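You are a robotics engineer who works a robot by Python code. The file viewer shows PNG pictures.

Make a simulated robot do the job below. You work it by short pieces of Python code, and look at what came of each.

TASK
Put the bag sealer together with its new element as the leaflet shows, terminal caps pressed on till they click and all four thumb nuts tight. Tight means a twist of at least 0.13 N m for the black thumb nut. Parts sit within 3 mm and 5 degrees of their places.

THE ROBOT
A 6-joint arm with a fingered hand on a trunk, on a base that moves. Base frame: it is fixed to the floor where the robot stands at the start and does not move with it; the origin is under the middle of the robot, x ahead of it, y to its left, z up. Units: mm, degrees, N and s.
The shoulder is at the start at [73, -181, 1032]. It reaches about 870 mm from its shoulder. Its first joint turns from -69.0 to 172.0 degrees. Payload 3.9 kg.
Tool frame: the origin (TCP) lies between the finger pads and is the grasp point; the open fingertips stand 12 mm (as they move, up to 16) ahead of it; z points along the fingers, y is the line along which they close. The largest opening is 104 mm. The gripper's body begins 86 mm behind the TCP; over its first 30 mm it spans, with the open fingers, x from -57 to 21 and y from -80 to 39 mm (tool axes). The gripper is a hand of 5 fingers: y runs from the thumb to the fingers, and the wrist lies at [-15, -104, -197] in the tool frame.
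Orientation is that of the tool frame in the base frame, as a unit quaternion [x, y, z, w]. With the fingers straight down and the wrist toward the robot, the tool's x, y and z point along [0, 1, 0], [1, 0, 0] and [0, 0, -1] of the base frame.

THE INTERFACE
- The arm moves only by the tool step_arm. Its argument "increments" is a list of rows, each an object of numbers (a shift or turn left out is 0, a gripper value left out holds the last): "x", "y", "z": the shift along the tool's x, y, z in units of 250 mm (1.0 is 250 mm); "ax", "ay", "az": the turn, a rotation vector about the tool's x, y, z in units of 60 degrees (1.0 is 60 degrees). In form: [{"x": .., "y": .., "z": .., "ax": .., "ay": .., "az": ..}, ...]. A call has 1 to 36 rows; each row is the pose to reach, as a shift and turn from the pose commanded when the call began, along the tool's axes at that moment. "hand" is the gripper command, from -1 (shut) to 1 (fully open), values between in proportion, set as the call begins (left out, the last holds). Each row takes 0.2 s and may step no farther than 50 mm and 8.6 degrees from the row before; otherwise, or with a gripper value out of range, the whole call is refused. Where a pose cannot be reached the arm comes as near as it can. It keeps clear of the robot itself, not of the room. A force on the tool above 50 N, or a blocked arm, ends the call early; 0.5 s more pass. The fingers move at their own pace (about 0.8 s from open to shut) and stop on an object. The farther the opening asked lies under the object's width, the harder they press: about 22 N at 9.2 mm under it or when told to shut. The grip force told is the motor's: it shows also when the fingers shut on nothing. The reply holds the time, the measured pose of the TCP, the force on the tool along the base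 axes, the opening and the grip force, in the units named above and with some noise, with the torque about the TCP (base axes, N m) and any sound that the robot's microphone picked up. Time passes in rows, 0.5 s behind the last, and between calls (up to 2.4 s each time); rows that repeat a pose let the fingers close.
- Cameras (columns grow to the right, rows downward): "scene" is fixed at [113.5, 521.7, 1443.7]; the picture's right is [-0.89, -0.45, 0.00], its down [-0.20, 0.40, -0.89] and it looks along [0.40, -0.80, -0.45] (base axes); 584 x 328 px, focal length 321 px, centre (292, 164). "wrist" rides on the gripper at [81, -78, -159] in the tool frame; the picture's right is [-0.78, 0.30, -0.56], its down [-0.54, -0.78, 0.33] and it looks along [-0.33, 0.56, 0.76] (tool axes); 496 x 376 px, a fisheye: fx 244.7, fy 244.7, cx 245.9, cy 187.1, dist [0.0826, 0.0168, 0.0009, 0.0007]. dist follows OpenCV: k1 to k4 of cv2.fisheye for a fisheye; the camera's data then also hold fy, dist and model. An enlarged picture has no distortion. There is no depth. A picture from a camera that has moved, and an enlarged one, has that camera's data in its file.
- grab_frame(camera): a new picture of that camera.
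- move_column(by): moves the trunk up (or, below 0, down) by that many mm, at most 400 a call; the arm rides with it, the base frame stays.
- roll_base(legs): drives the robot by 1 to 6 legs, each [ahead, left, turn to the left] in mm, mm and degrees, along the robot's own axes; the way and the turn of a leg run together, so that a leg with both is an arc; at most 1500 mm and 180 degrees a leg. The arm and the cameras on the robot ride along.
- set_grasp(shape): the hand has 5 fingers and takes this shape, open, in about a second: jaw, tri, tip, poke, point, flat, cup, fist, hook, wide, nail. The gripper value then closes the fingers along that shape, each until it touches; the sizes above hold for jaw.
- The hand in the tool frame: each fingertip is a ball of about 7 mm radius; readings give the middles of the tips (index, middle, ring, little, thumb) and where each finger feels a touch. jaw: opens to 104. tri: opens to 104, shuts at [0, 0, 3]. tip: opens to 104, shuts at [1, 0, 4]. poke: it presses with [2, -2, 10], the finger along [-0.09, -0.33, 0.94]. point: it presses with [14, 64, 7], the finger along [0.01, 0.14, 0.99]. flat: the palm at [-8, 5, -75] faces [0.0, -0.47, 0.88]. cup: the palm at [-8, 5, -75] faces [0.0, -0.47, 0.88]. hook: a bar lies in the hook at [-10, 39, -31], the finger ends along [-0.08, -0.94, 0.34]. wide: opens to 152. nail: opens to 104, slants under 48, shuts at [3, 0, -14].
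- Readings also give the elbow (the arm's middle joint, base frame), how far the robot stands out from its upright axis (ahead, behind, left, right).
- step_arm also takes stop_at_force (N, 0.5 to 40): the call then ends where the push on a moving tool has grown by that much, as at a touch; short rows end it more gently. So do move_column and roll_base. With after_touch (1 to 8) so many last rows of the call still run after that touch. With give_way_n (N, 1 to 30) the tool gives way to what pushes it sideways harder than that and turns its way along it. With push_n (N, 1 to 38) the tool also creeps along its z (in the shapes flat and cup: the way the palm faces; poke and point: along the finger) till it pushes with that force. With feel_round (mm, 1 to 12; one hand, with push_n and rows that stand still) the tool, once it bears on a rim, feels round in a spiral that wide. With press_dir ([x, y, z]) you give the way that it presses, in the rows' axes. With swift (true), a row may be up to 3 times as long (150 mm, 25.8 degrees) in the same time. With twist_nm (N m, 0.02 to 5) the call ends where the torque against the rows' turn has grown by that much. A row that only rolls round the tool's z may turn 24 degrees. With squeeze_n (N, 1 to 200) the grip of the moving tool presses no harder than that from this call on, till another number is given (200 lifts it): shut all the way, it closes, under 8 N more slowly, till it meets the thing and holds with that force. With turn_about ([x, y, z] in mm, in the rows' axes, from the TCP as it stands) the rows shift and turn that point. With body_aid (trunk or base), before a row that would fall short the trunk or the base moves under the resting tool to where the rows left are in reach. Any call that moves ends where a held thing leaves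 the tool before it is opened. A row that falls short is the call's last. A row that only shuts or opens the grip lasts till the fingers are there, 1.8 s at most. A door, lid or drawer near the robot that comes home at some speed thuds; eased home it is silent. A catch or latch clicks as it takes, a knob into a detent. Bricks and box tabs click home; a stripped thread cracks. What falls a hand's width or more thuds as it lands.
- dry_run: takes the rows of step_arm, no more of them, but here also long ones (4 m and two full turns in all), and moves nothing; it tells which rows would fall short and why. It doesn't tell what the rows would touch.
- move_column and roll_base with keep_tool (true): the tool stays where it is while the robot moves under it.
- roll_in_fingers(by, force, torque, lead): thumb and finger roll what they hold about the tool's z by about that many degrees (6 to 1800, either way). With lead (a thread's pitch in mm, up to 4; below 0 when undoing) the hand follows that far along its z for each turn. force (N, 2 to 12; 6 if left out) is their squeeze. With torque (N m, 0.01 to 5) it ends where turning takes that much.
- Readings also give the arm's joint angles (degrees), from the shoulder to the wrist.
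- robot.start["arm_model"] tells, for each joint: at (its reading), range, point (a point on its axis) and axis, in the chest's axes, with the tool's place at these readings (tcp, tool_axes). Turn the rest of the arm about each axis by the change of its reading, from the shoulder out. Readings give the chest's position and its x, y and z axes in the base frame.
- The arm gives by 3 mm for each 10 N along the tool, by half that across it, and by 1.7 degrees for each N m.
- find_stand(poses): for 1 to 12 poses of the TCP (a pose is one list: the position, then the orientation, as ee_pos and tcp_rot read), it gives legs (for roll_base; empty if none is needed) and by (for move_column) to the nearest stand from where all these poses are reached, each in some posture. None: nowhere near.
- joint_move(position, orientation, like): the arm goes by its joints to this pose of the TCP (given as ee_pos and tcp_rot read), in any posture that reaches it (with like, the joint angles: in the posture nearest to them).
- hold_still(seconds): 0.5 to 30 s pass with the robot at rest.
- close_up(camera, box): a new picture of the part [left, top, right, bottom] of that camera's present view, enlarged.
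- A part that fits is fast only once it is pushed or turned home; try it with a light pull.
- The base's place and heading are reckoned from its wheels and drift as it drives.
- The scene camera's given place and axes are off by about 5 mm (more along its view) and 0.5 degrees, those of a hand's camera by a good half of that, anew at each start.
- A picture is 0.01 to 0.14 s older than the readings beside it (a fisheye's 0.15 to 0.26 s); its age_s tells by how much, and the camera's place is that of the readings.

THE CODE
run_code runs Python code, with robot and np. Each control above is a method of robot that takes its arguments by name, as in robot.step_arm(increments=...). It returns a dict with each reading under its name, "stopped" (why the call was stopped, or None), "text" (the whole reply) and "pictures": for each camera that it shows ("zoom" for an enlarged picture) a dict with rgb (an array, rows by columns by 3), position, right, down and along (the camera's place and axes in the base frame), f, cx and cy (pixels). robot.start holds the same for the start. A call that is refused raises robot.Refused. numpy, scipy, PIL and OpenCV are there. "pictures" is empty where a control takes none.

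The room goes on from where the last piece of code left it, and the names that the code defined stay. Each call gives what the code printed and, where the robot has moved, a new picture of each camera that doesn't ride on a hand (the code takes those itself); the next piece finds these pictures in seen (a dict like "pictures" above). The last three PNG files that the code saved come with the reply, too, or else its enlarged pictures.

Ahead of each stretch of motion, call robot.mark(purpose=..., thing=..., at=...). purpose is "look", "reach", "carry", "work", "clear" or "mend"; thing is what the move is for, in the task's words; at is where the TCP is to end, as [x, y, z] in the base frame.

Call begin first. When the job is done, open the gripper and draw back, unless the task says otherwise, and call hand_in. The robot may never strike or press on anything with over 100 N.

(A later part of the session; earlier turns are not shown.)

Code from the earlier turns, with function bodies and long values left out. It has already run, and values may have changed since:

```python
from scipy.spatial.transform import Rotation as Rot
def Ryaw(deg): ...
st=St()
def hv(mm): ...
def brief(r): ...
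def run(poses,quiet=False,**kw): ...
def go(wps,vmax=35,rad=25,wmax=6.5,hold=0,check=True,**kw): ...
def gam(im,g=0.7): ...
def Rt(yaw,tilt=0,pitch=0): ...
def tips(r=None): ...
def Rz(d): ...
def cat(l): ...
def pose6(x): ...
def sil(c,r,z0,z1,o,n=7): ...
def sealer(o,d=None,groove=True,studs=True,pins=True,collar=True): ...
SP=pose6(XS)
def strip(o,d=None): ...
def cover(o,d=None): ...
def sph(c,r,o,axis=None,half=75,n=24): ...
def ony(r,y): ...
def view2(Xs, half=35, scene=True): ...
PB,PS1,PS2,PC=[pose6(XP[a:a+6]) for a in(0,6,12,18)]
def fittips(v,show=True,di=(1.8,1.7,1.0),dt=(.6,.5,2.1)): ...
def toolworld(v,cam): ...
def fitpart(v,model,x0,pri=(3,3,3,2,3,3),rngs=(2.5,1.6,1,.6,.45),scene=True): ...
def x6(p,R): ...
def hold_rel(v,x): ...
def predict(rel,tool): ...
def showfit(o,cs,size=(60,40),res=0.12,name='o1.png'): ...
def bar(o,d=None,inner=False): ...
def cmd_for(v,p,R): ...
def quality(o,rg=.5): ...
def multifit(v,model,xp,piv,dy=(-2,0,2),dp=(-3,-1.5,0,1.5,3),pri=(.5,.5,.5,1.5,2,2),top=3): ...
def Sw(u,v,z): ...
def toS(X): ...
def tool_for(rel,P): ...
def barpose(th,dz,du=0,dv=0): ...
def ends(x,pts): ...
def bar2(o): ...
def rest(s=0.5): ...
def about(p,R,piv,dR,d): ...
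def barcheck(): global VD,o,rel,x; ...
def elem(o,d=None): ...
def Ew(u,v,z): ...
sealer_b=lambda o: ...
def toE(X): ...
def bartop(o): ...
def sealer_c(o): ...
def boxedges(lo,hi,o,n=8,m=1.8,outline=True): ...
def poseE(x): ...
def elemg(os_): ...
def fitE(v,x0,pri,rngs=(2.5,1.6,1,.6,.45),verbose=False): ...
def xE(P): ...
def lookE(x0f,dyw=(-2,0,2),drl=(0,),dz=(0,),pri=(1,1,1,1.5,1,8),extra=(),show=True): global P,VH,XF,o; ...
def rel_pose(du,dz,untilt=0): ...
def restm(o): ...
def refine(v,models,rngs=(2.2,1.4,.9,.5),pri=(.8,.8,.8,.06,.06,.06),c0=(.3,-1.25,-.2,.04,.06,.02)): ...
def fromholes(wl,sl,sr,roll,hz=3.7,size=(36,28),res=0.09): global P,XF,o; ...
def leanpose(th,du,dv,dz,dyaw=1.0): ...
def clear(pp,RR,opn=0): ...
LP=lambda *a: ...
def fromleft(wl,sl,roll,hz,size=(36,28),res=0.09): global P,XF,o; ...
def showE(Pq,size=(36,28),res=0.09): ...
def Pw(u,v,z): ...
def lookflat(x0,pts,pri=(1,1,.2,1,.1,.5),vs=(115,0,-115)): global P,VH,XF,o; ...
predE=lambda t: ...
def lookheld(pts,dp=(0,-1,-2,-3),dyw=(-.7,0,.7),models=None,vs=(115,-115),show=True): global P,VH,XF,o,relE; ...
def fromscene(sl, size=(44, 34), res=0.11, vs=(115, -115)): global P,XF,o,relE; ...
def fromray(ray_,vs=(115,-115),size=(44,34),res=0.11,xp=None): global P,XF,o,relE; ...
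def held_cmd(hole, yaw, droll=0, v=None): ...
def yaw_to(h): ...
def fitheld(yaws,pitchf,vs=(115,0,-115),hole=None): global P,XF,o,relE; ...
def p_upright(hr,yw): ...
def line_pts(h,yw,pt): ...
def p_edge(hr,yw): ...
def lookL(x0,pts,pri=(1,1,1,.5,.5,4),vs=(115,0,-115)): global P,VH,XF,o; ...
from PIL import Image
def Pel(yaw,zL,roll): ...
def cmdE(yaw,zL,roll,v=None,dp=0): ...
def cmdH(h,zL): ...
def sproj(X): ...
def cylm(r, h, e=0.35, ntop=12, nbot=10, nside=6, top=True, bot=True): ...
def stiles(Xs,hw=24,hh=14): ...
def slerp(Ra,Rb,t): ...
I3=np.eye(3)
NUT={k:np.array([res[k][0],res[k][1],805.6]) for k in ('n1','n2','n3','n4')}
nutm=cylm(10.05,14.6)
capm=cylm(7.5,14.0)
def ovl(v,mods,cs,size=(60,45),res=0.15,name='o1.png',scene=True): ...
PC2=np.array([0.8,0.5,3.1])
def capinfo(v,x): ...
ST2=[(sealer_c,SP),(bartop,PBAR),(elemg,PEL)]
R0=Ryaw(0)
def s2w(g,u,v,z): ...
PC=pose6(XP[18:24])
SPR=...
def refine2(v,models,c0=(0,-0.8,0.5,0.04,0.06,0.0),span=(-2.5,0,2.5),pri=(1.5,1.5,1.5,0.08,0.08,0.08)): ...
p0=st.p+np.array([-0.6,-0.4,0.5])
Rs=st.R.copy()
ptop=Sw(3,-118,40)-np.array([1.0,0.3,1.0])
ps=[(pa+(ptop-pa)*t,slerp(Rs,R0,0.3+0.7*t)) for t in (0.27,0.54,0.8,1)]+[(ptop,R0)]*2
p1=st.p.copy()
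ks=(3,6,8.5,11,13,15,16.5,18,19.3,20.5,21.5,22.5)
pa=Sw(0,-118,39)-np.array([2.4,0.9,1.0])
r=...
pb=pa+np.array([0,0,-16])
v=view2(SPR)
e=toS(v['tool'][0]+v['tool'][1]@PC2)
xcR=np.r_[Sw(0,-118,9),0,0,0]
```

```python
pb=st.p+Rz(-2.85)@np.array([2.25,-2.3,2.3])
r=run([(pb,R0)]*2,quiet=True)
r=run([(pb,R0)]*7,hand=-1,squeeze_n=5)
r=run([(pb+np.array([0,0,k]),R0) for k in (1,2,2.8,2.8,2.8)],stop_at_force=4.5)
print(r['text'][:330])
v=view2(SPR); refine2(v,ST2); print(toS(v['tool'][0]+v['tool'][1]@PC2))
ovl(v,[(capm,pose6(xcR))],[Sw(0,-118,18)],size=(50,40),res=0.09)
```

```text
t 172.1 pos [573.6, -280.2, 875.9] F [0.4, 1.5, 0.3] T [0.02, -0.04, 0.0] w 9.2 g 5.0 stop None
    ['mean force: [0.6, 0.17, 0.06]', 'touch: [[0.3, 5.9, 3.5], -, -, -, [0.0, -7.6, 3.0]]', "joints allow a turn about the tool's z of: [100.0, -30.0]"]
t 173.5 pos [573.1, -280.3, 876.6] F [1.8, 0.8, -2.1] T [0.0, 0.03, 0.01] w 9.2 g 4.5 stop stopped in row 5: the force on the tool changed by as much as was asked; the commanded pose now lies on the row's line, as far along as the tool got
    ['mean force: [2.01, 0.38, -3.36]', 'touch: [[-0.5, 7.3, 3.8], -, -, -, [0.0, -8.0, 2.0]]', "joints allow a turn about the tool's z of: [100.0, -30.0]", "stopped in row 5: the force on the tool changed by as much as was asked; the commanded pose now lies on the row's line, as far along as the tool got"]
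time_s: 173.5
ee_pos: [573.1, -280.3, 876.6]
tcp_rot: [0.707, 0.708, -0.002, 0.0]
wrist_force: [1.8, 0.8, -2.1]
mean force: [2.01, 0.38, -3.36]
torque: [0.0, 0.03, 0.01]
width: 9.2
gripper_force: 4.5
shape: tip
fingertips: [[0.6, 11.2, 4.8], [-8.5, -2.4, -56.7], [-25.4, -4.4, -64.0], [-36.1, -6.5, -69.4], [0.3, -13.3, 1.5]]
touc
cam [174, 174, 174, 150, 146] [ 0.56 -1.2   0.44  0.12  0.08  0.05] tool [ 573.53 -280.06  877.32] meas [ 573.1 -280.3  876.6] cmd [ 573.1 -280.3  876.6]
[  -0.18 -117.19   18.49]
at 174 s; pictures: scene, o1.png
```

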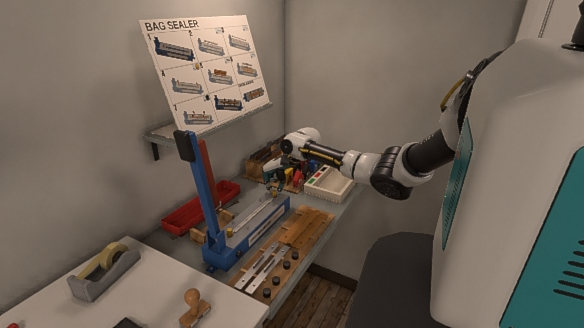

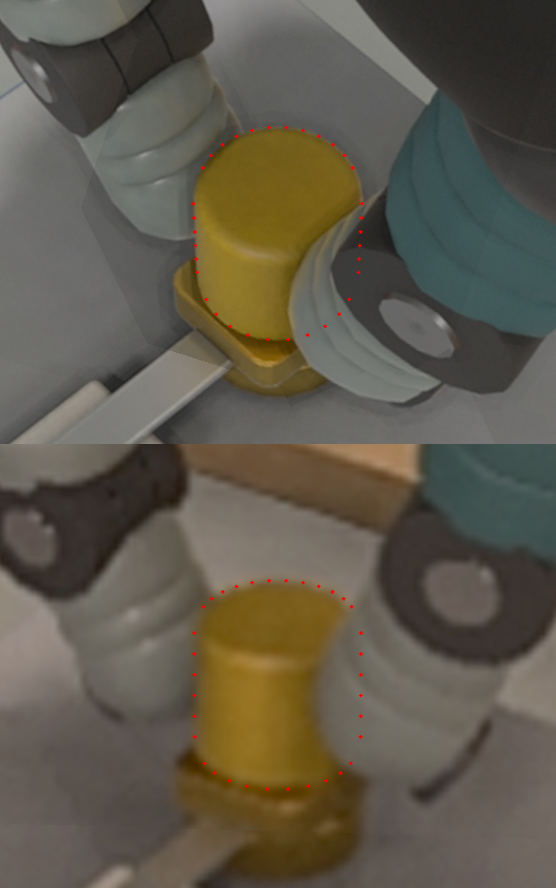

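```python
robot.mark(purpose='clear',thing='terminal cap (right)',at=(st.p+np.array([0,0,28])).round(0).tolist())
r=run([(st.p,R0)]*3,hand=hv(22),squeeze_n=7.5)
Rg=Ryaw(-3.3)
cc=np.array([437.0,-224.8,813.2])
hov=cc+np.array([0,0,3.3+30])-np.array([1.2,0.6,0])
wps=[(st.p+np.array([0,0,30]),R0),(np.array([490,-248,897.]),Rg),(hov+np.array([4,0,18]),Rg),(hov,Rg)]
robot.mark(purpose='reach',thing='cover',at=(hov-np.array([0,0,30])).round(0).tolist())
go(wps,vmax=30,rad=20,hold=0,hand=hv(60))
r=robot.set_grasp(shape='tri'); st.r=r; brief(r)
print(np.array(r['fingertips']))
```

```text
t 174.6 pos [571.9, -280.6, 877.3] F [0.2, 0.2, 0.1] T [-0.03, 0.01, -0.01] w 23.6 g 0.1 stop None
    ['mean force: [0.2, 0.03, -0.31]', "joints allow a turn about the tool's z of: [100.0, -30.0]"]
t 177.7 pos [436.0, -224.4, 847.7] F [-0.3, -0.2, 1.1] T [-0.03, 0.0, -0.01] w 59.4 g 0.0 stop None
    ["joints allow a turn about the tool's z of: [150.0, -150.0]"]
t 178.6 pos [434.3, -223.2, 847.4] F [0.1, -0.6, 0.2] T [-0.02, -0.02, 0.01] w 94.7 g 0.1 stop None
[[  8.9  57.2   2.9]
 [ -9.   52.6   5.4]
 [-25.4  -6.6 -55.1]
 [-36.3  -8.  -62.2]
 [ -0.2 -58.5   1.7]]
at 179 s; pictures: scene
```

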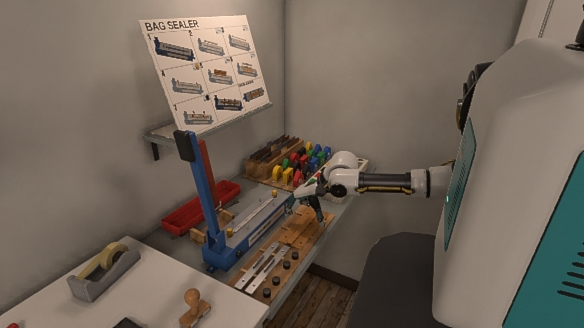

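```python
rest(0.5)
def Cw(u,v_,z,P_=None):
    P_=P_ or PC
    return P_[0]+P_[1]@np.array([u,v_,z],float)
ptsC=[Cw(26,70,0),Cw(-26,70,0),Cw(-26,-70,0),Cw(26,-70,0),Cw(0,95,3),Cw(37,0,0),Cw(-37,0,0),Cw(37,35,0),Cw(-37,35,0),Cw(-37,-35,0),Cw(0,40,7),Cw(-37,95,0),Cw(37,95,0),Cw(-37,-95,0),
      NUT['n4']+[0,0,7],NUT['n3']+[0,0,7],np.array([446,-110,815.]),np.array([479,-105,815.]),np.array([447,-70,815.]),np.array([480,-70,815.]),Sw(-40,-20,0),Sw(-40,20,0),Sw(-40,60,0)]
v=view2(ptsC)
MODC=[(strip,PS1),(strip,PS2),(sealer_c,SP)]+[(nutm,(NUT[k],I3)) for k in ('n3','n4')]
refine2(v,MODC)
x,oo=fitpart(v,cover,x6(*PC),pri=(2,2,0.5,1.5,0.5,0.3))
PCn=pose6(x)
ovl(v,MODC+[(cover,PCn)],[Cw(-26,75,0),Cw(26,75,0),Cw(-37,10,0)],size=(60,50),res=0.14)
print(np.array(st.r['fingertips']))
```

```text
t 181.2 pos [434.3, -223.1, 847.4] F [1.2, 0.6, -0.3] T [0.03, -0.03, -0.01] w 96.2 g 0.0 stop None
    ['mean force: [0.04, -0.34, 0.18]']
cam [208, 208, 208, 207, 186] [0.28 0.04 0.69 0.02 0.05 0.01] tool [ 436.18 -224.81  847.87] meas [ 434.3 -223.1  847.4] cmd [ 435.8 -225.4  846.5]
fit [(170, 260, 0.04), (214, 260, 0.06)]
part [ 437.19 -224.77  813.92   -3.71   -0.05   -0.36] sd [0.02 0.03 0.04 0.01 0.02 0.04]
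[[  8.9  57.2   2.9]
 [ -8.3  59.2   4. ]
 [-25.4  -6.6 -55.1]
 [-36.3  -8.  -62.2]
 [ -0.2 -58.5   1.7]]
at 185 s; pictures: scene, o1.png
```

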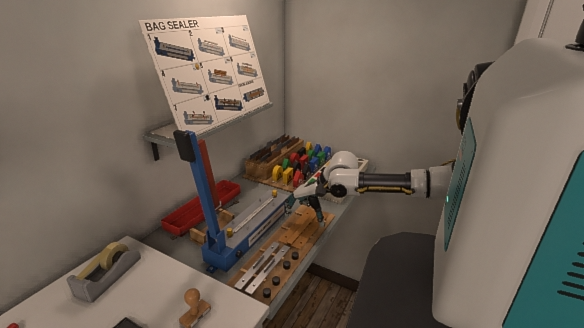

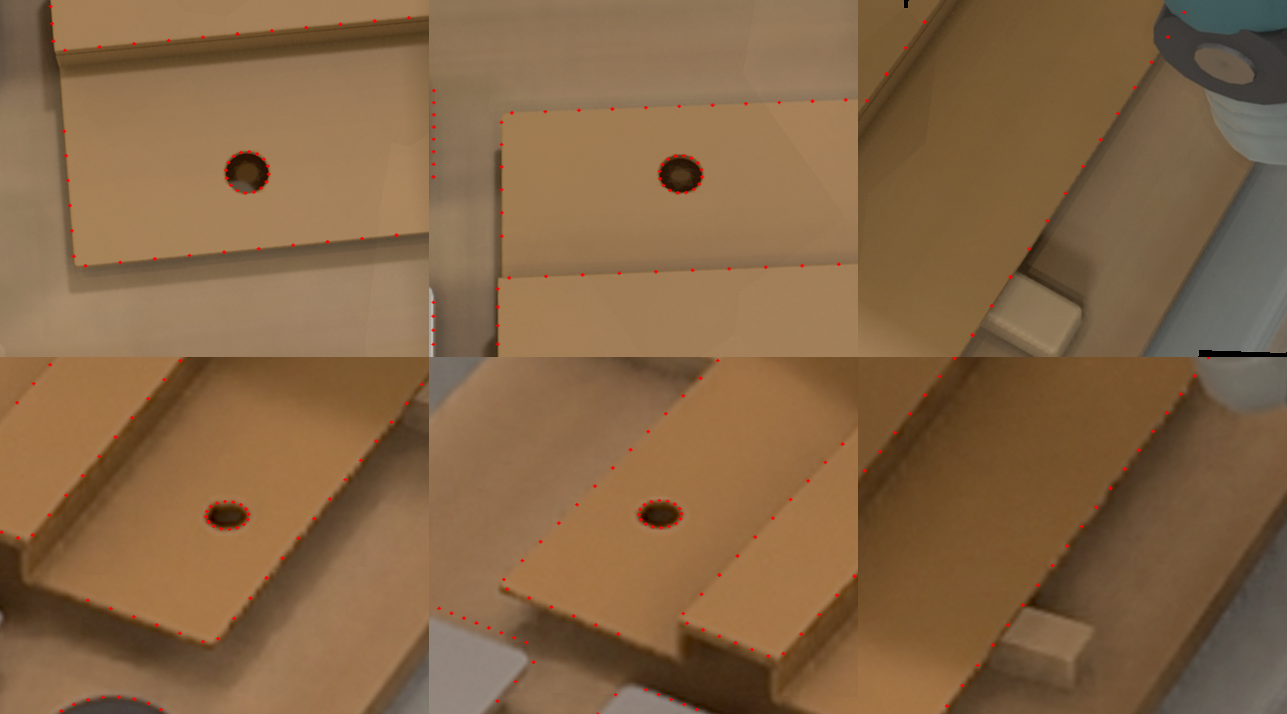

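```python
PC=PCn
tp,tR=v['tool']
Rw=Rt(-3.7,1.0,0)
want=Cw(0,0,-0.5)+np.array([0,0,13])
pg,Rg=cmd_for(v,want-Rw@np.array([0.3,0,3.0]),Rw)
print(pg,st.p)
r=run([(st.p+(pg-st.p)*t,slerp(st.R,Rg,t)) for t in (0.25,0.6,0.9,1,1,1,1)],hand=hv(81))
print(np.array(r['fingertips']))
v=view2(ptsC+[Cw(47,8,14),Cw(47,-8,14),Cw(-47,0,14)]); MODC2=MODC+[(cover,PC)]; refine2(v,MODC2)
tp,tR=v['tool']
def incov(X,P_=None):
    P_=P_ or PC
    return P_[1].T@(X-P_[0])
ft=np.array(st.r['fingertips'])
for i in (0,1,4): print(i,incov(tp+tR@ft[i]).round(2))
def tipsm(ft,idx=(0,1,4),rad=(6.9,6.9,8.1)):
    def m(o): 
        L=[]
        for i,r_ in zip(idx,rad):
            c=ft[i]; d=c-o; d/=np.linalg.norm(d); a=np.cross(d,[0,1,0]); a/=np.linalg.norm(a); b=np.cross(d,a)
            th=np.radians(np.arange(0,360,15))[:,None]
            L.append((c+r_*(np.cos(th)*a+np.sin(th)*b),-np.sin(th)*a+np.cos(th)*b))
        return cat(L)
    return m
ovl(v,[(cover,PC),(tipsm(ft),v['tool'])],[Cw(45,0,8),Cw(-45,0,8)],size=(55,45),res=0.1)
```

```text
[ 436.74 -225.66  828.05] [ 435.8 -225.4  846.5]
t 188.9 pos [437.0, -225.4, 829.4] F [0.4, -0.3, 0.4] T [-0.03, -0.02, -0.01] w 83.6 g 0.0 stop None
    ['mean force: [0.0, 0.28, -0.14]', "joints allow a turn about the tool's z of: [180.0, -120.0]"]
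[[  9.2  47.9   4.3]
 [ -8.4  48.6   4.5]
 [-25.4  -6.6 -55.1]
 [-36.1  -7.6 -61.1]
 [ -0.5 -49.4   2.9]]
cam [375, 375, 375, 375, 375] [-0.39  0.03  0.24  0.07  0.06  0.11] tool [ 437.42 -225.69  829.22] meas [ 437.  -225.4  829.4] cmd [ 436.74 -225.66  828.05]
0 [48.34  8.28 11.65]
1 [49.03 -9.32 11.36]
4 [-48.98  -1.37  11.78]
at 189 s; pictures: scene, o1.png
```

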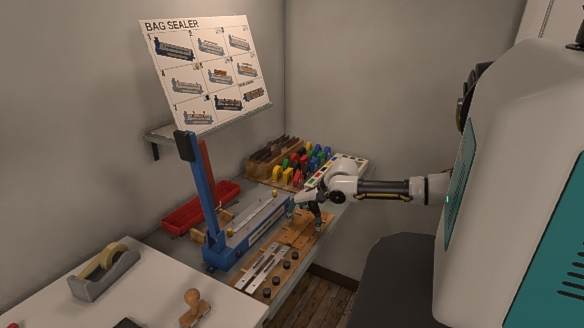

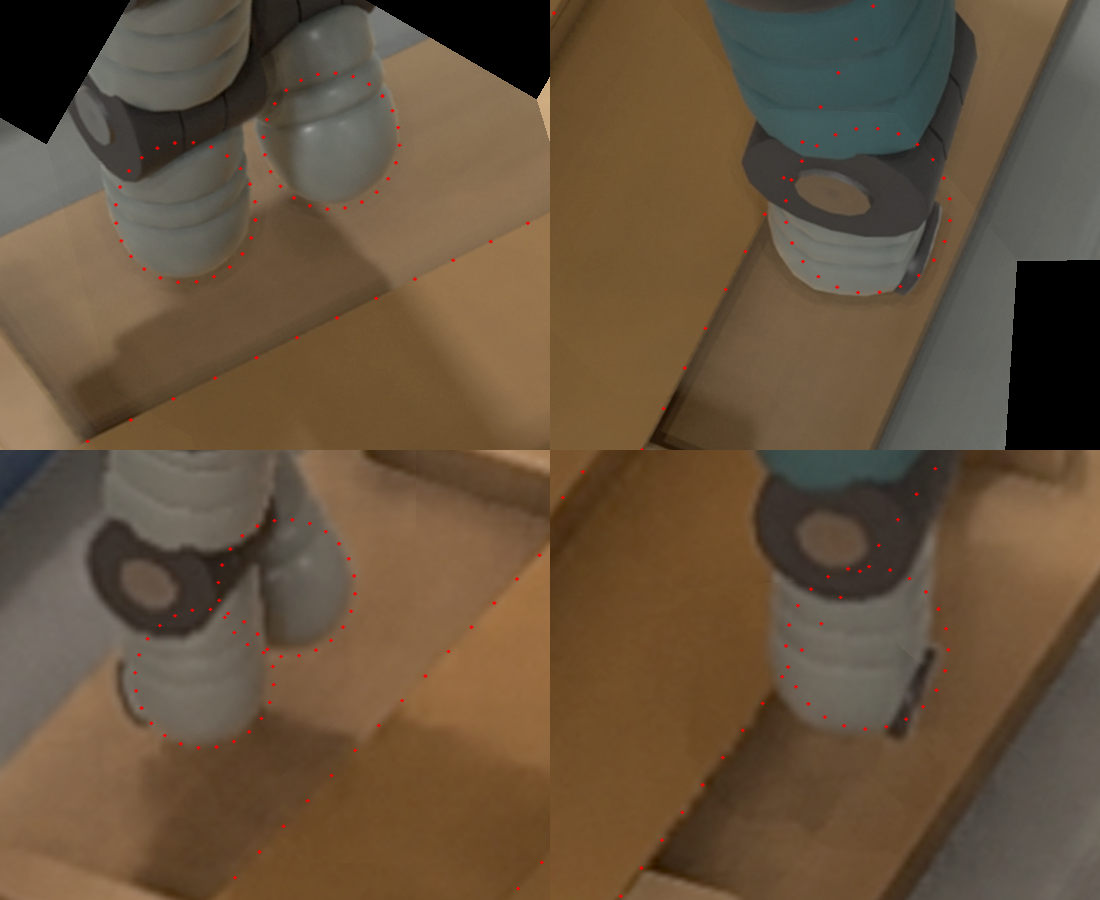

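```python
d=PC[1]@np.array([-0.4,0.8,-12.0])
go([(st.p+d,st.R)],vmax=6,hold=3,stop_at_force=2.5)
v=view2(ptsC+[Cw(47,8,4),Cw(47,-8,4),Cw(-47,0,4)]); refine2(v,MODC2,span=(0,))
tp,tR=v['tool']; ft=np.array(st.r['fingertips'])
for i in (0,1,4): print(i,incov(tp+tR@ft[i]).round(2))
ovl(v,[(cover,PC),(tipsm(ft),v['tool'])],[Cw(45,0,3),Cw(-45,0,3)],size=(55,45),res=0.1)
```

```text
t 191.6 pos [435.6, -224.3, 816.5] F [-0.3, -0.3, 0.0] T [-0.02, 0.02, 0.0] w 83.6 g 0.1 stop stopped in row 8: the force on the tool changed by as much as was asked; the commanded pose now lies on the row's line, as far along as the tool got
    ['mean force: [-0.49, -0.36, 1.17]', 'touch: [-, -, -, -, [0.4, -49.8, 11.5]]', "joints allow a turn about the tool's z of: [180.0, -110.0]", "stopped in row 8: the force on the tool changed by as much as was asked; the commanded pose now lies on the row's line, as far along as the tool got"]
cam [384, 384, 384] [0.86 0.37 0.24 0.01 0.03 0.07] tool [ 436.98 -224.44  817.28] meas [ 435.6 -224.3  816.5] cmd [ 435.6 -224.3  816.5]
0 [47.74  9.51 -0.36]
1 [48.43 -8.09 -0.65]
4 [-50.47   0.37   0.  ]
at 192 s; pictures: scene, o1.png
```

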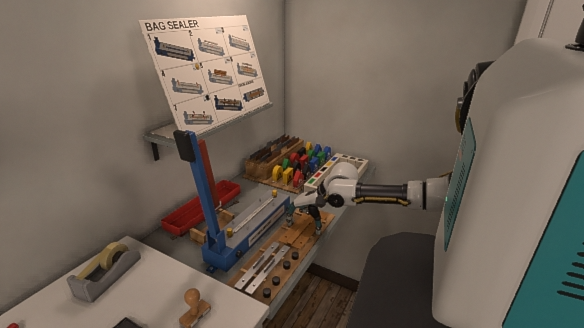

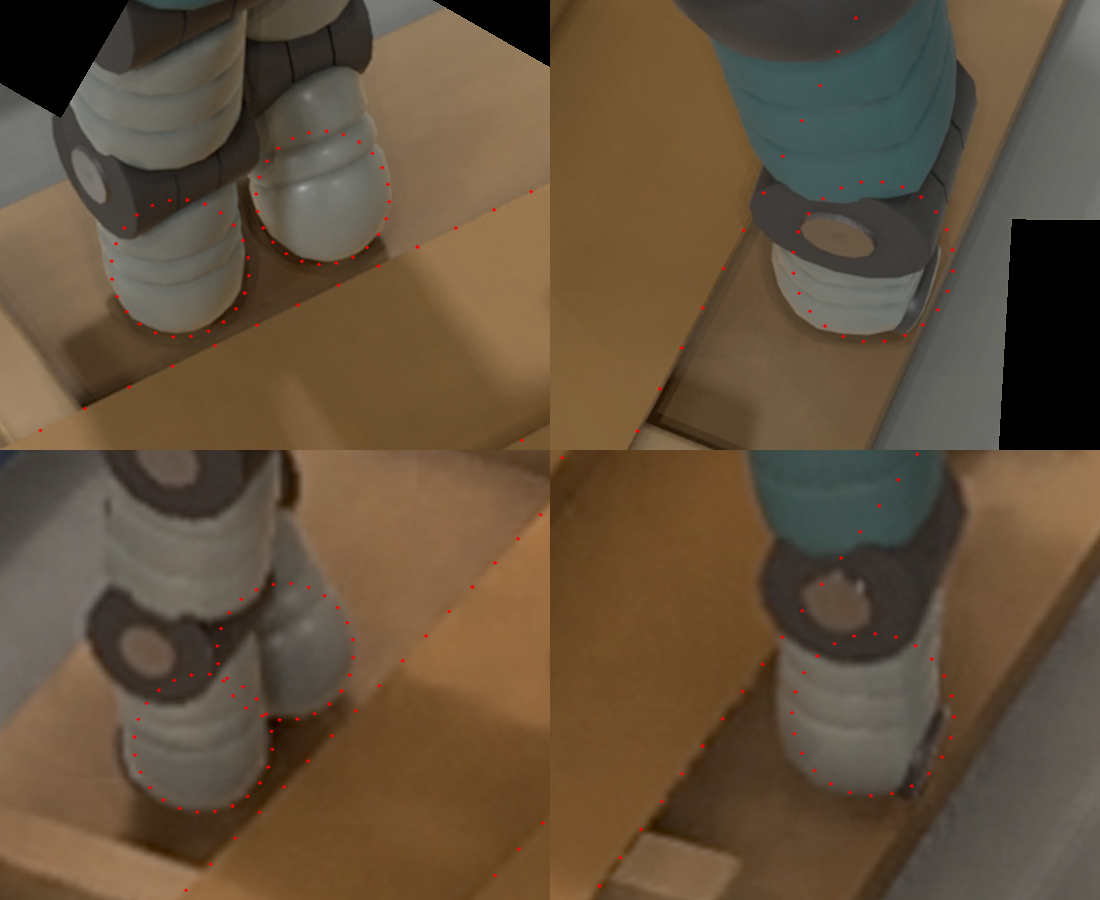

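```python
r=run([(st.p+np.array([0.5,0,0.1]),st.R)]*8,hand=-1,squeeze_n=7)
v=view2(ptsC+[Cw(47,8,4),Cw(47,-8,4),Cw(-47,0,4)]); refine2(v,MODC,span=(0,))
x,oo=fitpart(v,cover,x6(*PC),pri=(2,2,1,2,1,1))
PH=pose6(x)
tp,tR=v['tool']; ft=np.array(st.r['fingertips'])
for i in (0,1,4): print(i,incov(tp+tR@ft[i],PH).round(2))
ovl(v,[(cover,PH),(tipsm(ft),v['tool'])],[Cw(42,0,3),Cw(-42,0,3),Cw(-26,75,0)],size=(55,45),res=0.13)
```

```text
t 198.2 pos [435.4, -224.3, 816.5] F [-0.7, 0.0, 0.7] T [0.01, 0.03, -0.05] w 81.1 g 0.1 stop None
    ['mean force: [0.0, 0.22, 0.64]', 'touch: [-, -, -, -, [2.8, -53.0, 11.1]]', "joints allow a turn about the tool's z of: [180.0, -110.0]"]
cam [215, 215, 182] [0.79 0.56 0.24 0.04 0.03 0.05] tool [ 436.78 -224.47  817.24] meas [ 435.4 -224.3  816.5] cmd [ 436.1 -224.3  816.6]
fit [(185, 260, 0.04), (191, 260, 0.06)]
part [ 437.27 -224.84  813.87   -3.7    -0.08   -0.39] sd [0.02 0.02 0.03 0.02 0.02 0.04]
0 [47.45  9.55 -0.34]
1 [48.16 -8.05 -0.63]
4 [-49.15  -0.05  -0.28]
at 198 s; pictures: scene, o1.png
```

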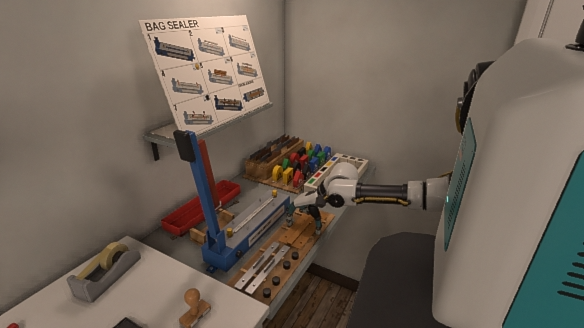

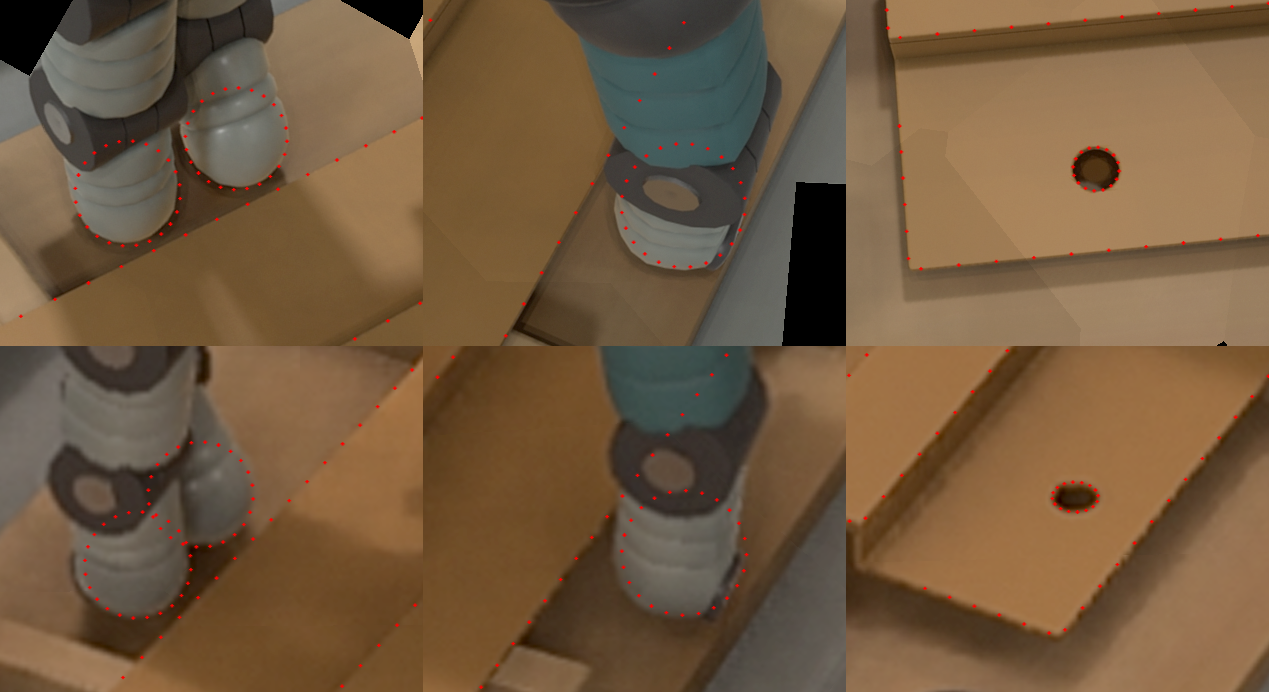

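```python
print(st.r['text'][:700])
r=run([(st.p+np.array([0.4,0,0.8]),st.R)]*7,hand=-1,squeeze_n=7)
print(np.array(r['fingertips'])[[0,1,4]])
```

```text
time_s: 198.2
ee_pos: [435.4, -224.3, 816.5]
tcp_rot: [0.73, 0.683, 0.008, 0.005]
wrist_force: [-0.7, 0.0, 0.7]
mean force: [0.0, 0.22, 0.64]
torque: [0.01, 0.03, -0.05]
width: 81.1
gripper_force: 0.1
shape: tri
fingertips: [[9.2, 47.9, 4.3], [-8.4, 48.6, 4.5], [-25.4, -6.6, -55.1], [-36.2, -8.0, -61.8], [-0.4, -48.7, 3.1]]
touch: [-, -, -, -, [2.8, -53.0, 11.1]]
joint angles: [-13.3, 39.5, 0.0, 94.3, 30.0, -42.7, 14.6]
elbow: [24.5, -180.8, 1083.0]
joints allow a turn about the tool's z of: [180.0, -110.0]
trunk travel left (down, up): [-439.0, 18.0]
robot x, y, heading: [19.5, 208.7, 3.4]
stands out: [460.0, 298.0, 284.0, 524.0]
chest position: [-8.9, 203.2, 1335.1]
chest axes: [[0.9982, 0
t 199.7 pos [436.9, -224.9, 817.1] F [0.0, -0.1, 0.4] T [0.04, -0.02, 0.02] w 80.5 g 0.0 stop None
    ['mean force: [0.21, 0.1, -0.17]', "joints allow a turn about the tool's z of: [180.0, -110.0]"]
[[  9.2  47.9   4.3]
 [ -8.4  48.6   4.5]
 [  0.8 -47.1   3.5]]
at 200 s; pictures: scene
```

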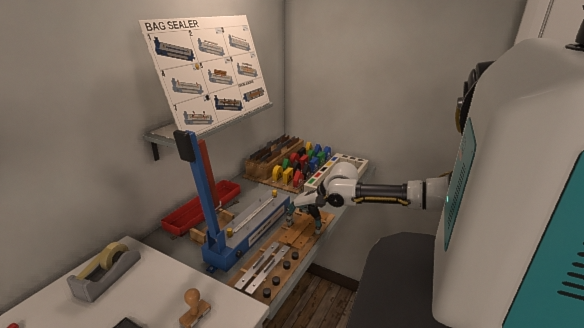

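```python
r=run([(st.p,st.R)]*5,hand=-1,squeeze_n=9)
print(np.array(r['fingertips'])[[0,1,4]])
```

```text
t 202.8 pos [436.9, -224.9, 817.1] F [-0.5, 0.8, -0.2] T [0.0, 0.0, 0.01] w 80.5 g 0.0 stop None
    ['mean force: [-0.06, 0.22, 0.14]', "joints allow a turn about the tool's z of: [180.0, -110.0]"]
[[  9.2  47.9   4.3]
 [ -8.4  48.6   4.5]
 [  0.8 -47.1   3.5]]
at 203 s; pictures: scene
```

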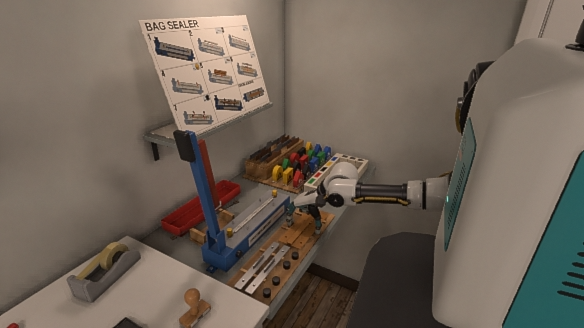

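```python
r=run([(st.p,st.R)]*5,hand=hv(62),squeeze_n=7)
print(np.array(r['fingertips'])[[0,1,4]])
```

```text
t 206.5 pos [437.0, -224.9, 817.6] F [0.6, 0.1, 1.0] T [0.0, -0.01, 0.01] w 71.3 g 7.2 stop None
    ['mean force: [-0.09, 0.18, 0.69]', 'touch: [[9.7, 36.6, 4.8], [-9.6, 36.9, 5.8], -, -, [0.3, -37.6, 3.8]]', "joints allow a turn about the tool's z of: [180.0, -110.0]"]
[[  9.1  42.8   4. ]
 [ -8.1  41.8   3.2]
 [  0.3 -43.1   3.6]]
at 207 s; pictures: scene
```

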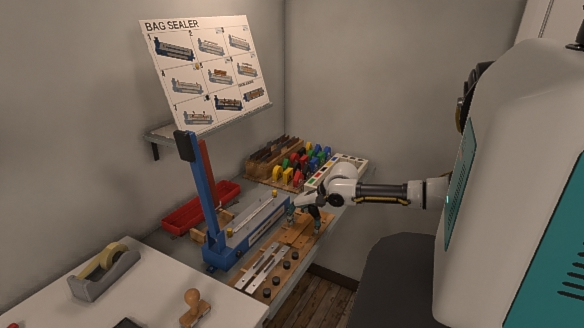

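```python
v=view2(ptsC+[Cw(47,8,4),Cw(47,-8,4),Cw(-47,0,4)]); refine2(v,MODC,span=(0,))
x,oo=fitpart(v,cover,x6(*PC),pri=(2,2,1,2,1,1))
PH=pose6(x)
tp,tR=v['tool']; ft=np.array(st.r['fingertips'])
for i in (0,1,4): print(i,incov(tp+tR@ft[i],PH).round(2))
ovl(v,[(cover,PH),(tipsm(ft),v['tool'])],[Cw(42,0,3),Cw(-42,0,3),Cw(-26,75,0)],size=(55,45),res=0.13)
```

```text
cam [210, 210, 156] [-0.13  0.56  0.44  0.03 -0.03  0.04] tool [ 437.66 -224.94  818.29] meas [ 437.  -224.9  817.6] cmd [ 436.5 -224.3  817.4]
fit [(182, 260, 0.05), (194, 260, 0.06)]
part [ 438.23 -224.84  813.92   -3.32   -0.08   -0.37] sd [0.02 0.03 0.04 0.02 0.02 0.04]
0 [42.37  8.69  0.97]
1 [41.25 -8.51  1.66]
4 [-43.59   0.48   0.23]
at 207 s; pictures: o1.png
```

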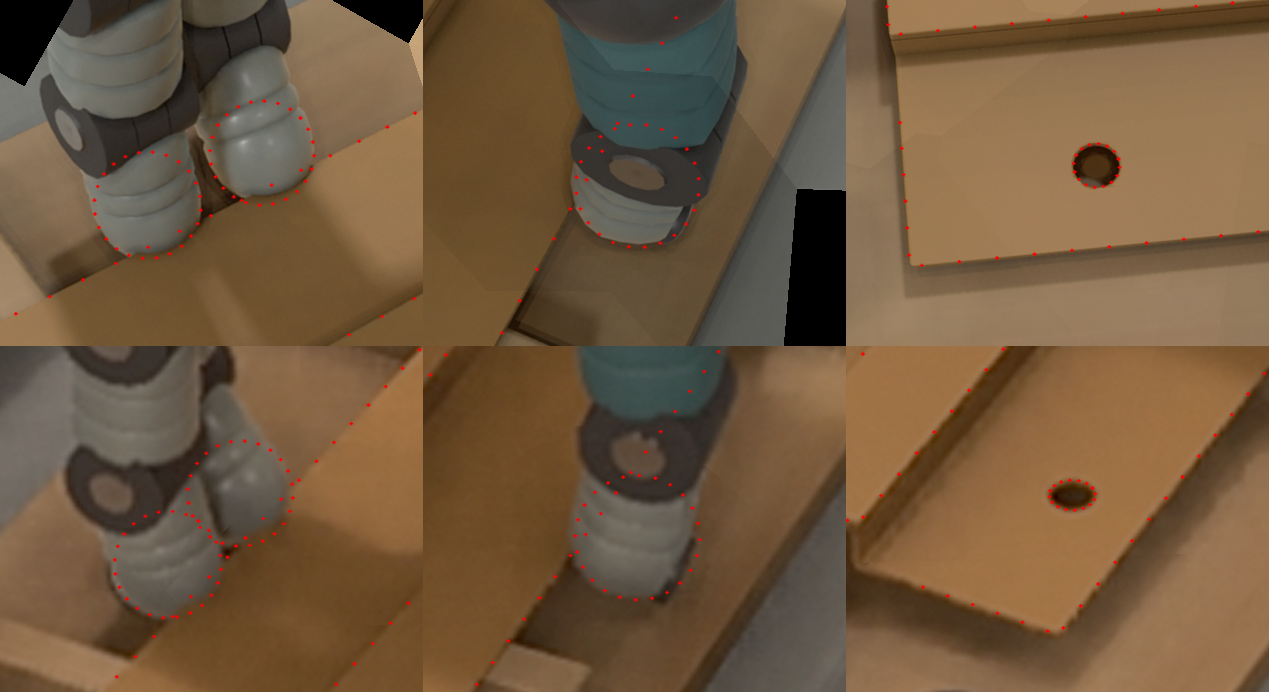

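```python
piv=st.p+st.R@np.array([0.3,-43,3.6])
ax=st.R[:,0]
dR=Rot.from_rotvec(ax*np.radians(1.7)).as_matrix()
pn_,Rn=piv+dR@(st.p-piv),dR@st.R
print((pn_+Rn@np.array([0,43,4]))-(st.p+st.R@np.array([0,43,4])))
pn_=pn_+np.array([0,0,-0.3])
r=run([(st.p,st.R)]+[((st.p+pn_)/2,slerp(st.R,Rn,0.5))]+[(pn_,Rn)]*3,squeeze_n=2)
print(np.array(r['fingertips'])[[0,1,4]])
r=run([(pn_,Rn)]*3,squeeze_n=6)
v=view2(ptsC+[Cw(47,8,4),Cw(47,-8,4),Cw(-47,0,4)]); refine2(v,MODC,span=(0,))
x,oo=fitpart(v,cover,x6(*PH),pri=(2,2,1,2,1,1))
PH=pose6(x)
tp,tR=v['tool']; ft=np.array(st.r['fingertips'])
for i in (0,1,4): print(i,incov(tp+tR@ft[i],PH).round(2))
ovl(v,[(cover,PH),(tipsm(ft),v['tool'])],[Cw(42,0,3),Cw(-42,0,3),Cw(-26,75,0)],size=(55,45),res=0.13)
```

```text
[-0.01  0.01 -2.55]
t 208.0 pos [436.9, -224.8, 817.4] F [0.2, 0.1, 3.8] T [-0.07, -0.12, 0.04] w 68.9 g 1.9 stop None
    ['mean force: [-0.27, 0.43, 2.63]', 'touch: [[9.0, 36.0, 3.9], [-11.0, 40.3, 9.1], -, -, [-0.5, -38.1, 3.6]]', "joints allow a turn about the tool's z of: [170.0, -100.0]"]
[[  9.1  42.8   4. ]
 [ -8.1  41.8   3.2]
 [  0.3 -43.8   3.7]]
t 209.0 pos [437.0, -224.8, 817.8] F [1.0, 0.6, 2.6] T [-0.02, -0.07, 0.0] w 68.6 g 6.1 stop None
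    ['mean force: [-0.11, 0.52, 3.24]', 'touch: [[9.1, 36.2, 4.2], [-10.1, 38.4, 6.6], -, -, [0.8, -37.8, 4.7]]', "joints allow a turn about the tool's z of: [170.0, -100.0]"]
cam [202, 202, 144] [ 1.6  -0.16  1.01  0.05 -0.    0.06] tool [ 438.24 -225.13  818.09] meas [ 437.  -224.8  817.8] cmd [ 436.61 -224.3   815.82]
fit [(176, 260, 0.05), (210, 260, 0.07)]
part [ 438.41 -224.75  813.9    -3.42   -0.08   -0.4 ] sd [0.02 0.02 0.03 0.02 0.02 0.04]
0 [40.68  7.97  0.42]
1 [ 42.45 -10.33  -1.04]
4 [-43.05   0.64   2.12]
at 209 s; pictures: scene, o1.png
```

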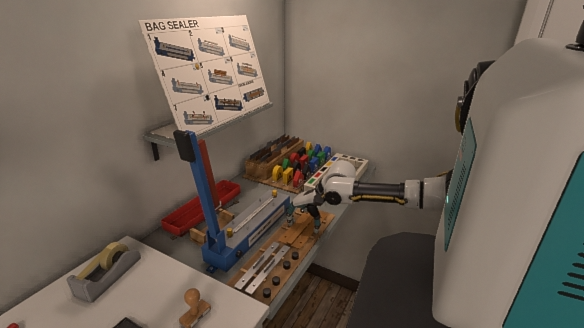

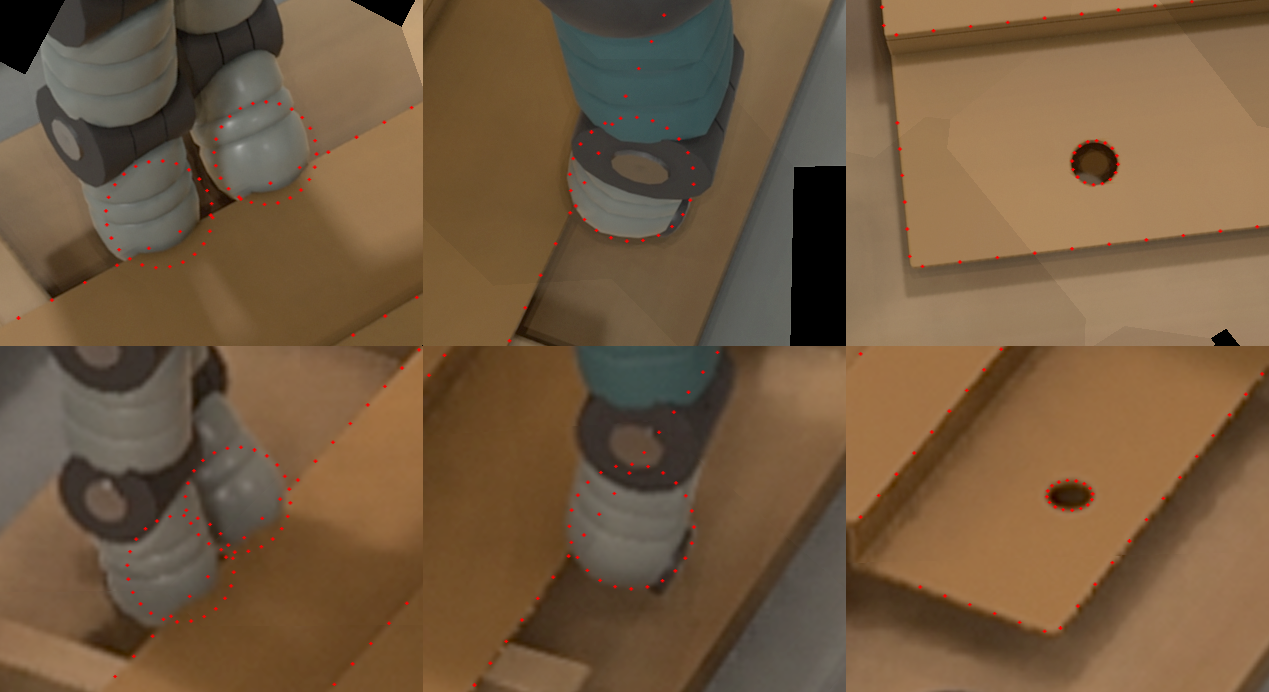

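```python
robot.mark(purpose='carry',thing='cover',at=Sw(0,0,11).round(0).tolist())
relV=hold_rel(v,x)
go([(st.p+np.array([0,0,14]),st.R)],vmax=5,hold=2)
v=view2(ptsC+[Cw(47,8,14),Cw(47,-8,14),Cw(-47,0,14)]); refine2(v,MODC,span=(0,))
x,oo=fitpart(v,cover,predict(relV,v['tool']),pri=(2,2,2,2,2,2))
PH=pose6(x)
tp,tR=v['tool']; ft=np.array(st.r['fingertips'])
for i in (0,1,4): print(i,incov(tp+tR@ft[i],PH).round(2))
print('cover in tool',(tR.T@(PH[0]-tp)).round(2))
ovl(v,[(cover,PH),(tipsm(ft),v['tool'])],[Cw(42,0,3,PH),Cw(-42,0,3,PH),Cw(-26,75,0,PH)],size=(55,45),res=0.13)
```

```text
t 210.9 pos [436.5, -225.1, 833.2] F [-0.4, 0.4, -0.1] T [0.02, 0.0, -0.01] w 61.2 g 0.1 stop None
    ['mean force: [0.34, -0.37, -0.45]', "joints allow a turn about the tool's z of: [180.0, -110.0]"]
cam [213, 213, 174] [-0.1  -0.92  0.02  0.13  0.01 -0.11] tool [ 437.05 -224.85  831.31] meas [ 436.5 -225.1  833.2] cmd [ 436.61 -224.3   829.82]
fit [(39, 260, 0.1), (27, 260, 0.13)]
part [ 437.68 -225.69  827.32   -3.78    0.34    1.53] sd [0.07 0.07 0.15 0.06 0.11 0.11]
0 [35.95 10.12  0.62]
1 [37.39 -8.49 -1.27]
4 [-39.25   0.18   0.35]
cover in tool [-0.8   0.74  3.98]
at 211 s; pictures: scene, o1.png
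```

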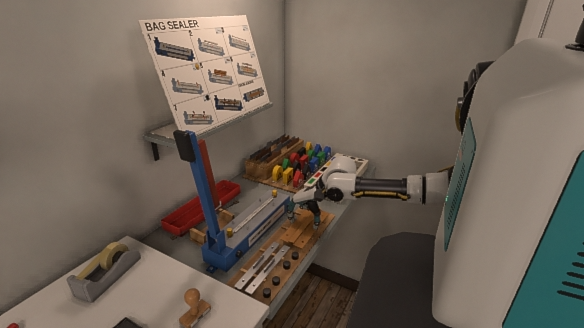

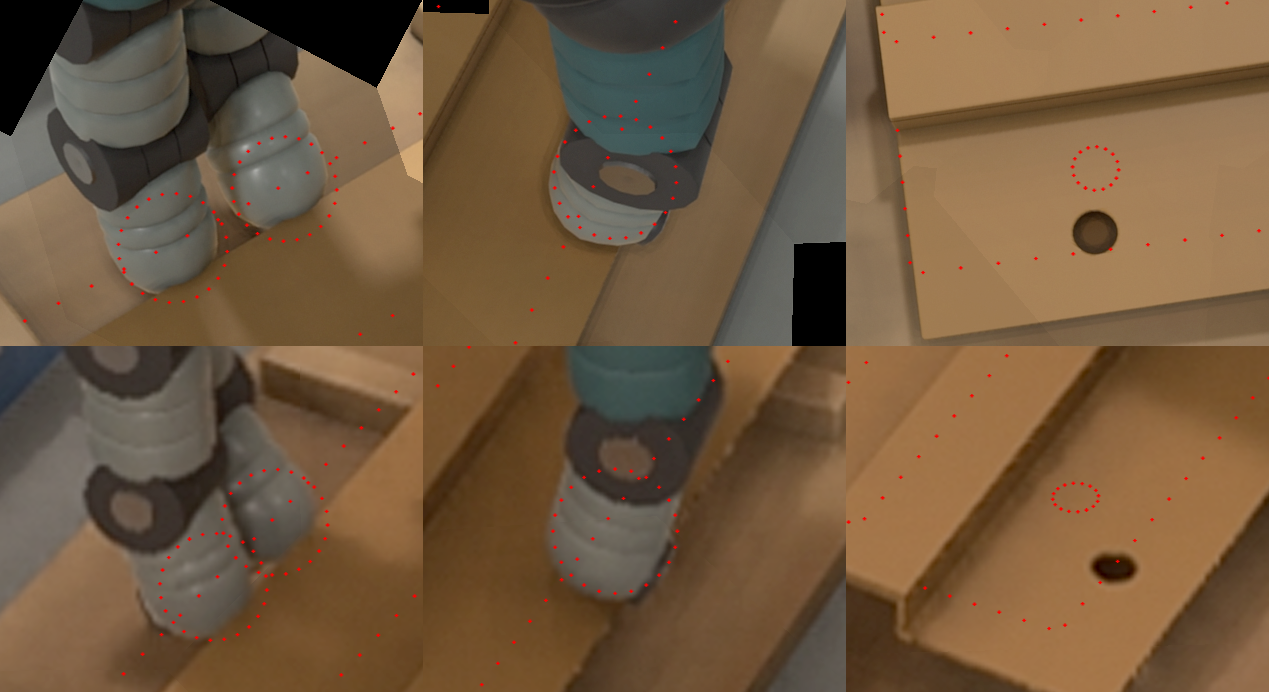

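```python
best=[]
for roll in (0,-4,-8,-12):
  for du in (-6,-3,0):
    x0=x6(*PC)+np.array([du,0,-37*np.sin(np.radians(roll)),0,0,roll])
    import io,contextlib
    with contextlib.redirect_stdout(io.StringIO()):
        x,oo=fitpart(v,cover,x0,pri=(3,3,3,3,2,4))
    best.append((quality(oo),x))
best.sort(key=lambda t:-t[0])
for q,x in best[:4]: print(round(q),x.round(2))
x=best[0][1]; PH=pose6(x)
for i in (0,1,4): print(i,incov(tp+tR@ft[i],PH).round(2))
ovl(v,[(cover,PH),(tipsm(ft),v['tool'])],[Cw(42,0,3,PH),Cw(-42,0,3,PH),Cw(0,85,0,PH)],size=(80,60),res=0.19)
z=robot.close_up(camera='scene',box=[268,185,344,262])['pictures']['zoom']
Image.fromarray(gam(z['rgb'])).resize((1168,656),Image.LANCZOS).save('a.png')
print(st.r['text'][:600])
```

```text
329 [ 432.64 -224.32  823.45   -2.84   -1.76   -4.38]
329 [ 432.64 -224.31  823.45   -2.84   -1.76   -4.37]
329 [ 432.64 -224.31  823.46   -2.85   -1.76   -4.37]
328 [ 432.63 -224.31  823.46   -2.85   -1.77   -4.38]
0 [41.38  8.34  0.69]
1 [ 42.28 -10.2   -2.  ]
4 [-33.62  -0.51   7.83]
time_s: 210.9
ee_pos: [436.5, -225.1, 833.2]
tcp_rot: [0.73, 0.683, -0.004, -0.006]
wrist_force: [-0.4, 0.4, -0.1]
mean force: [0.34, -0.37, -0.45]
torque: [0.02, 0.0, -0.01]
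width: 61.2
gripper_force: 0.1
shape: tri
fingertips: [[9.3, 36.7, 3.8], [-9.3, 38.1, 5.8], [-24.8, -6.7, -57.2], [-37.0, -6.1, -64.3], [-0.6, -38.5, 3.1]]
joint angles: [-13.1, 41.5, 0.0, 96.5, 31.1, -46.5, 15.9]
elbow: [27.5, -192.3, 1089.5]
joints allow a turn about the tool's z of: [180.0, -110.0]
trunk travel left (down, up): [-439.0, 18.0]
robot x, y, heading: [19.5, 208.7, 3.4]
stands out: [457.0, 298.0, 284.0, 524
at 211 s; pictures: o1.png, a.png
```

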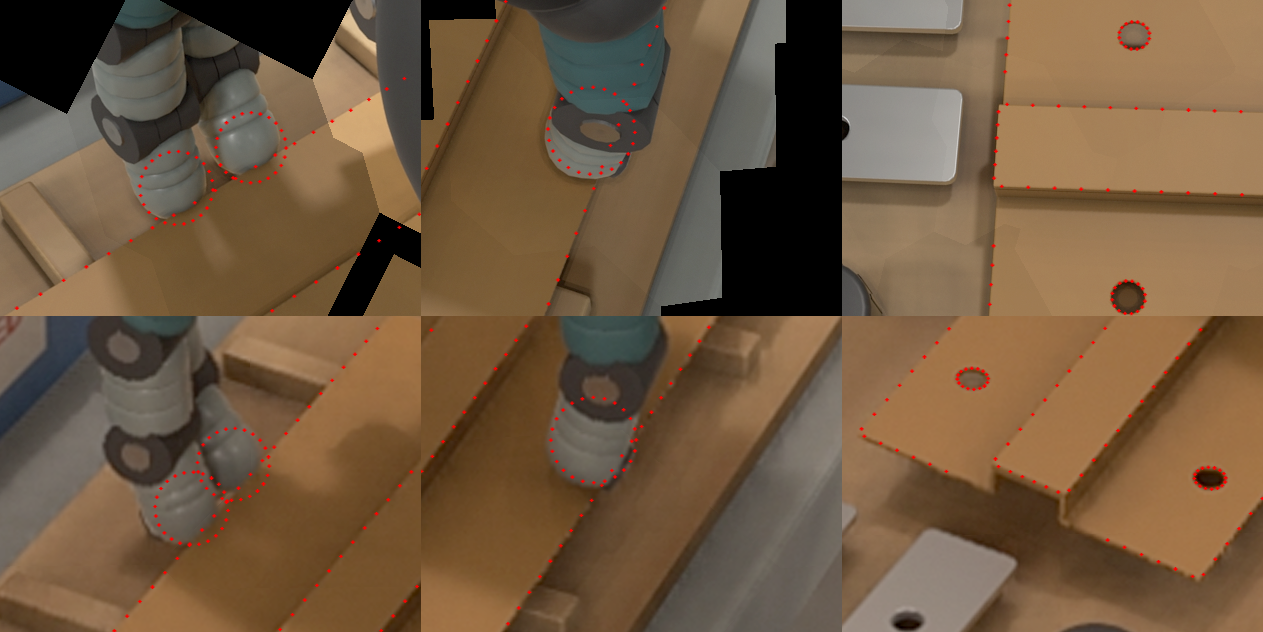

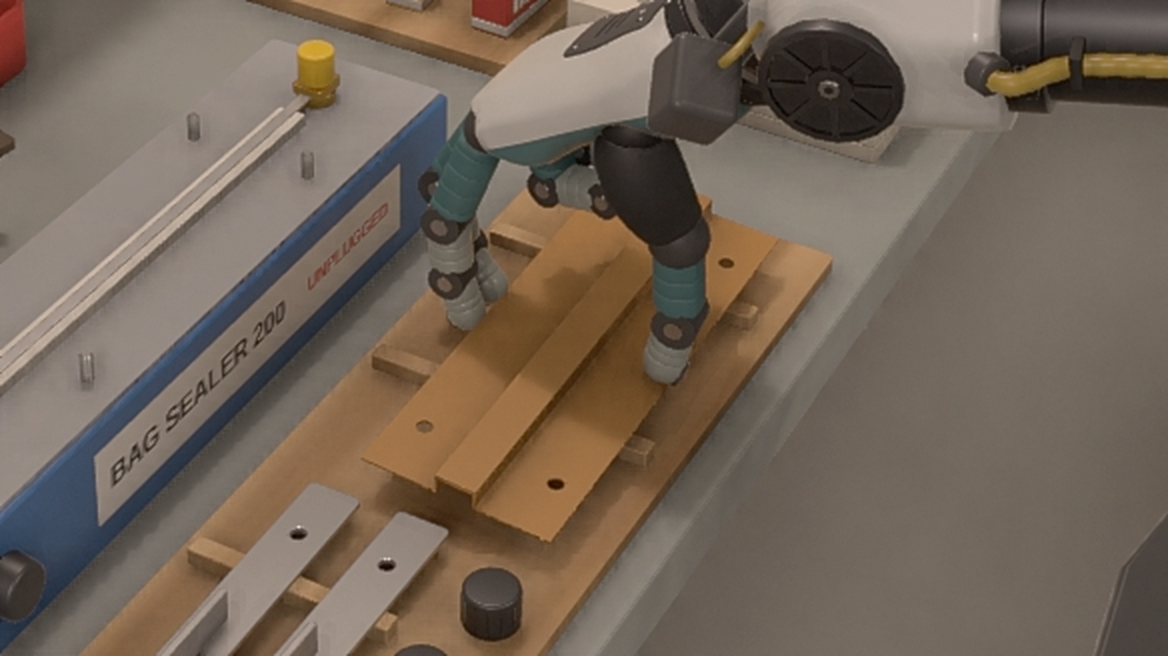

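```python
robot.mark(purpose='mend',thing='cover',at=(st.p-np.array([0,0,9])).round(0).tolist())
Pt=(np.array([434.5,-224.5,814.2]),Rz(x[3])@Rot.from_rotvec(np.radians([-0.3,-0.8,0])).as_matrix())
rel=hold_rel(v,x)
tl_=tool_for(rel,Pt)
pg,Rg=cmd_for(v,*tl_)
print(pg,st.p)
go([(pg,Rg)],vmax=3,wmax=1.5,hold=1,stop_at_force=2.5)
print(np.array(st.r['fingertips'])[[0,1,4]])
```

```text
[ 438.94 -224.71  820.27] [ 436.61 -224.3   829.82]
t 211.6 pos [436.5, -225.1, 833.3] F [0.4, 0.1, -0.5] T [0.02, 0.01, 0.01] w 62.4 g 0.0 stop stopped in row 1: the held thing left the tool; the commanded pose is now the measured one
    ["joints allow a turn about the tool's z of: [180.0, -110.0]", 'stopped in row 1: the held thing left the tool; the commanded pose is now the measured one']
[[  9.5  38.3   4. ]
 [ -9.1  38.1   4. ]
 [  0.1 -38.9   2.8]]
at 212 s; pictures: scene
```

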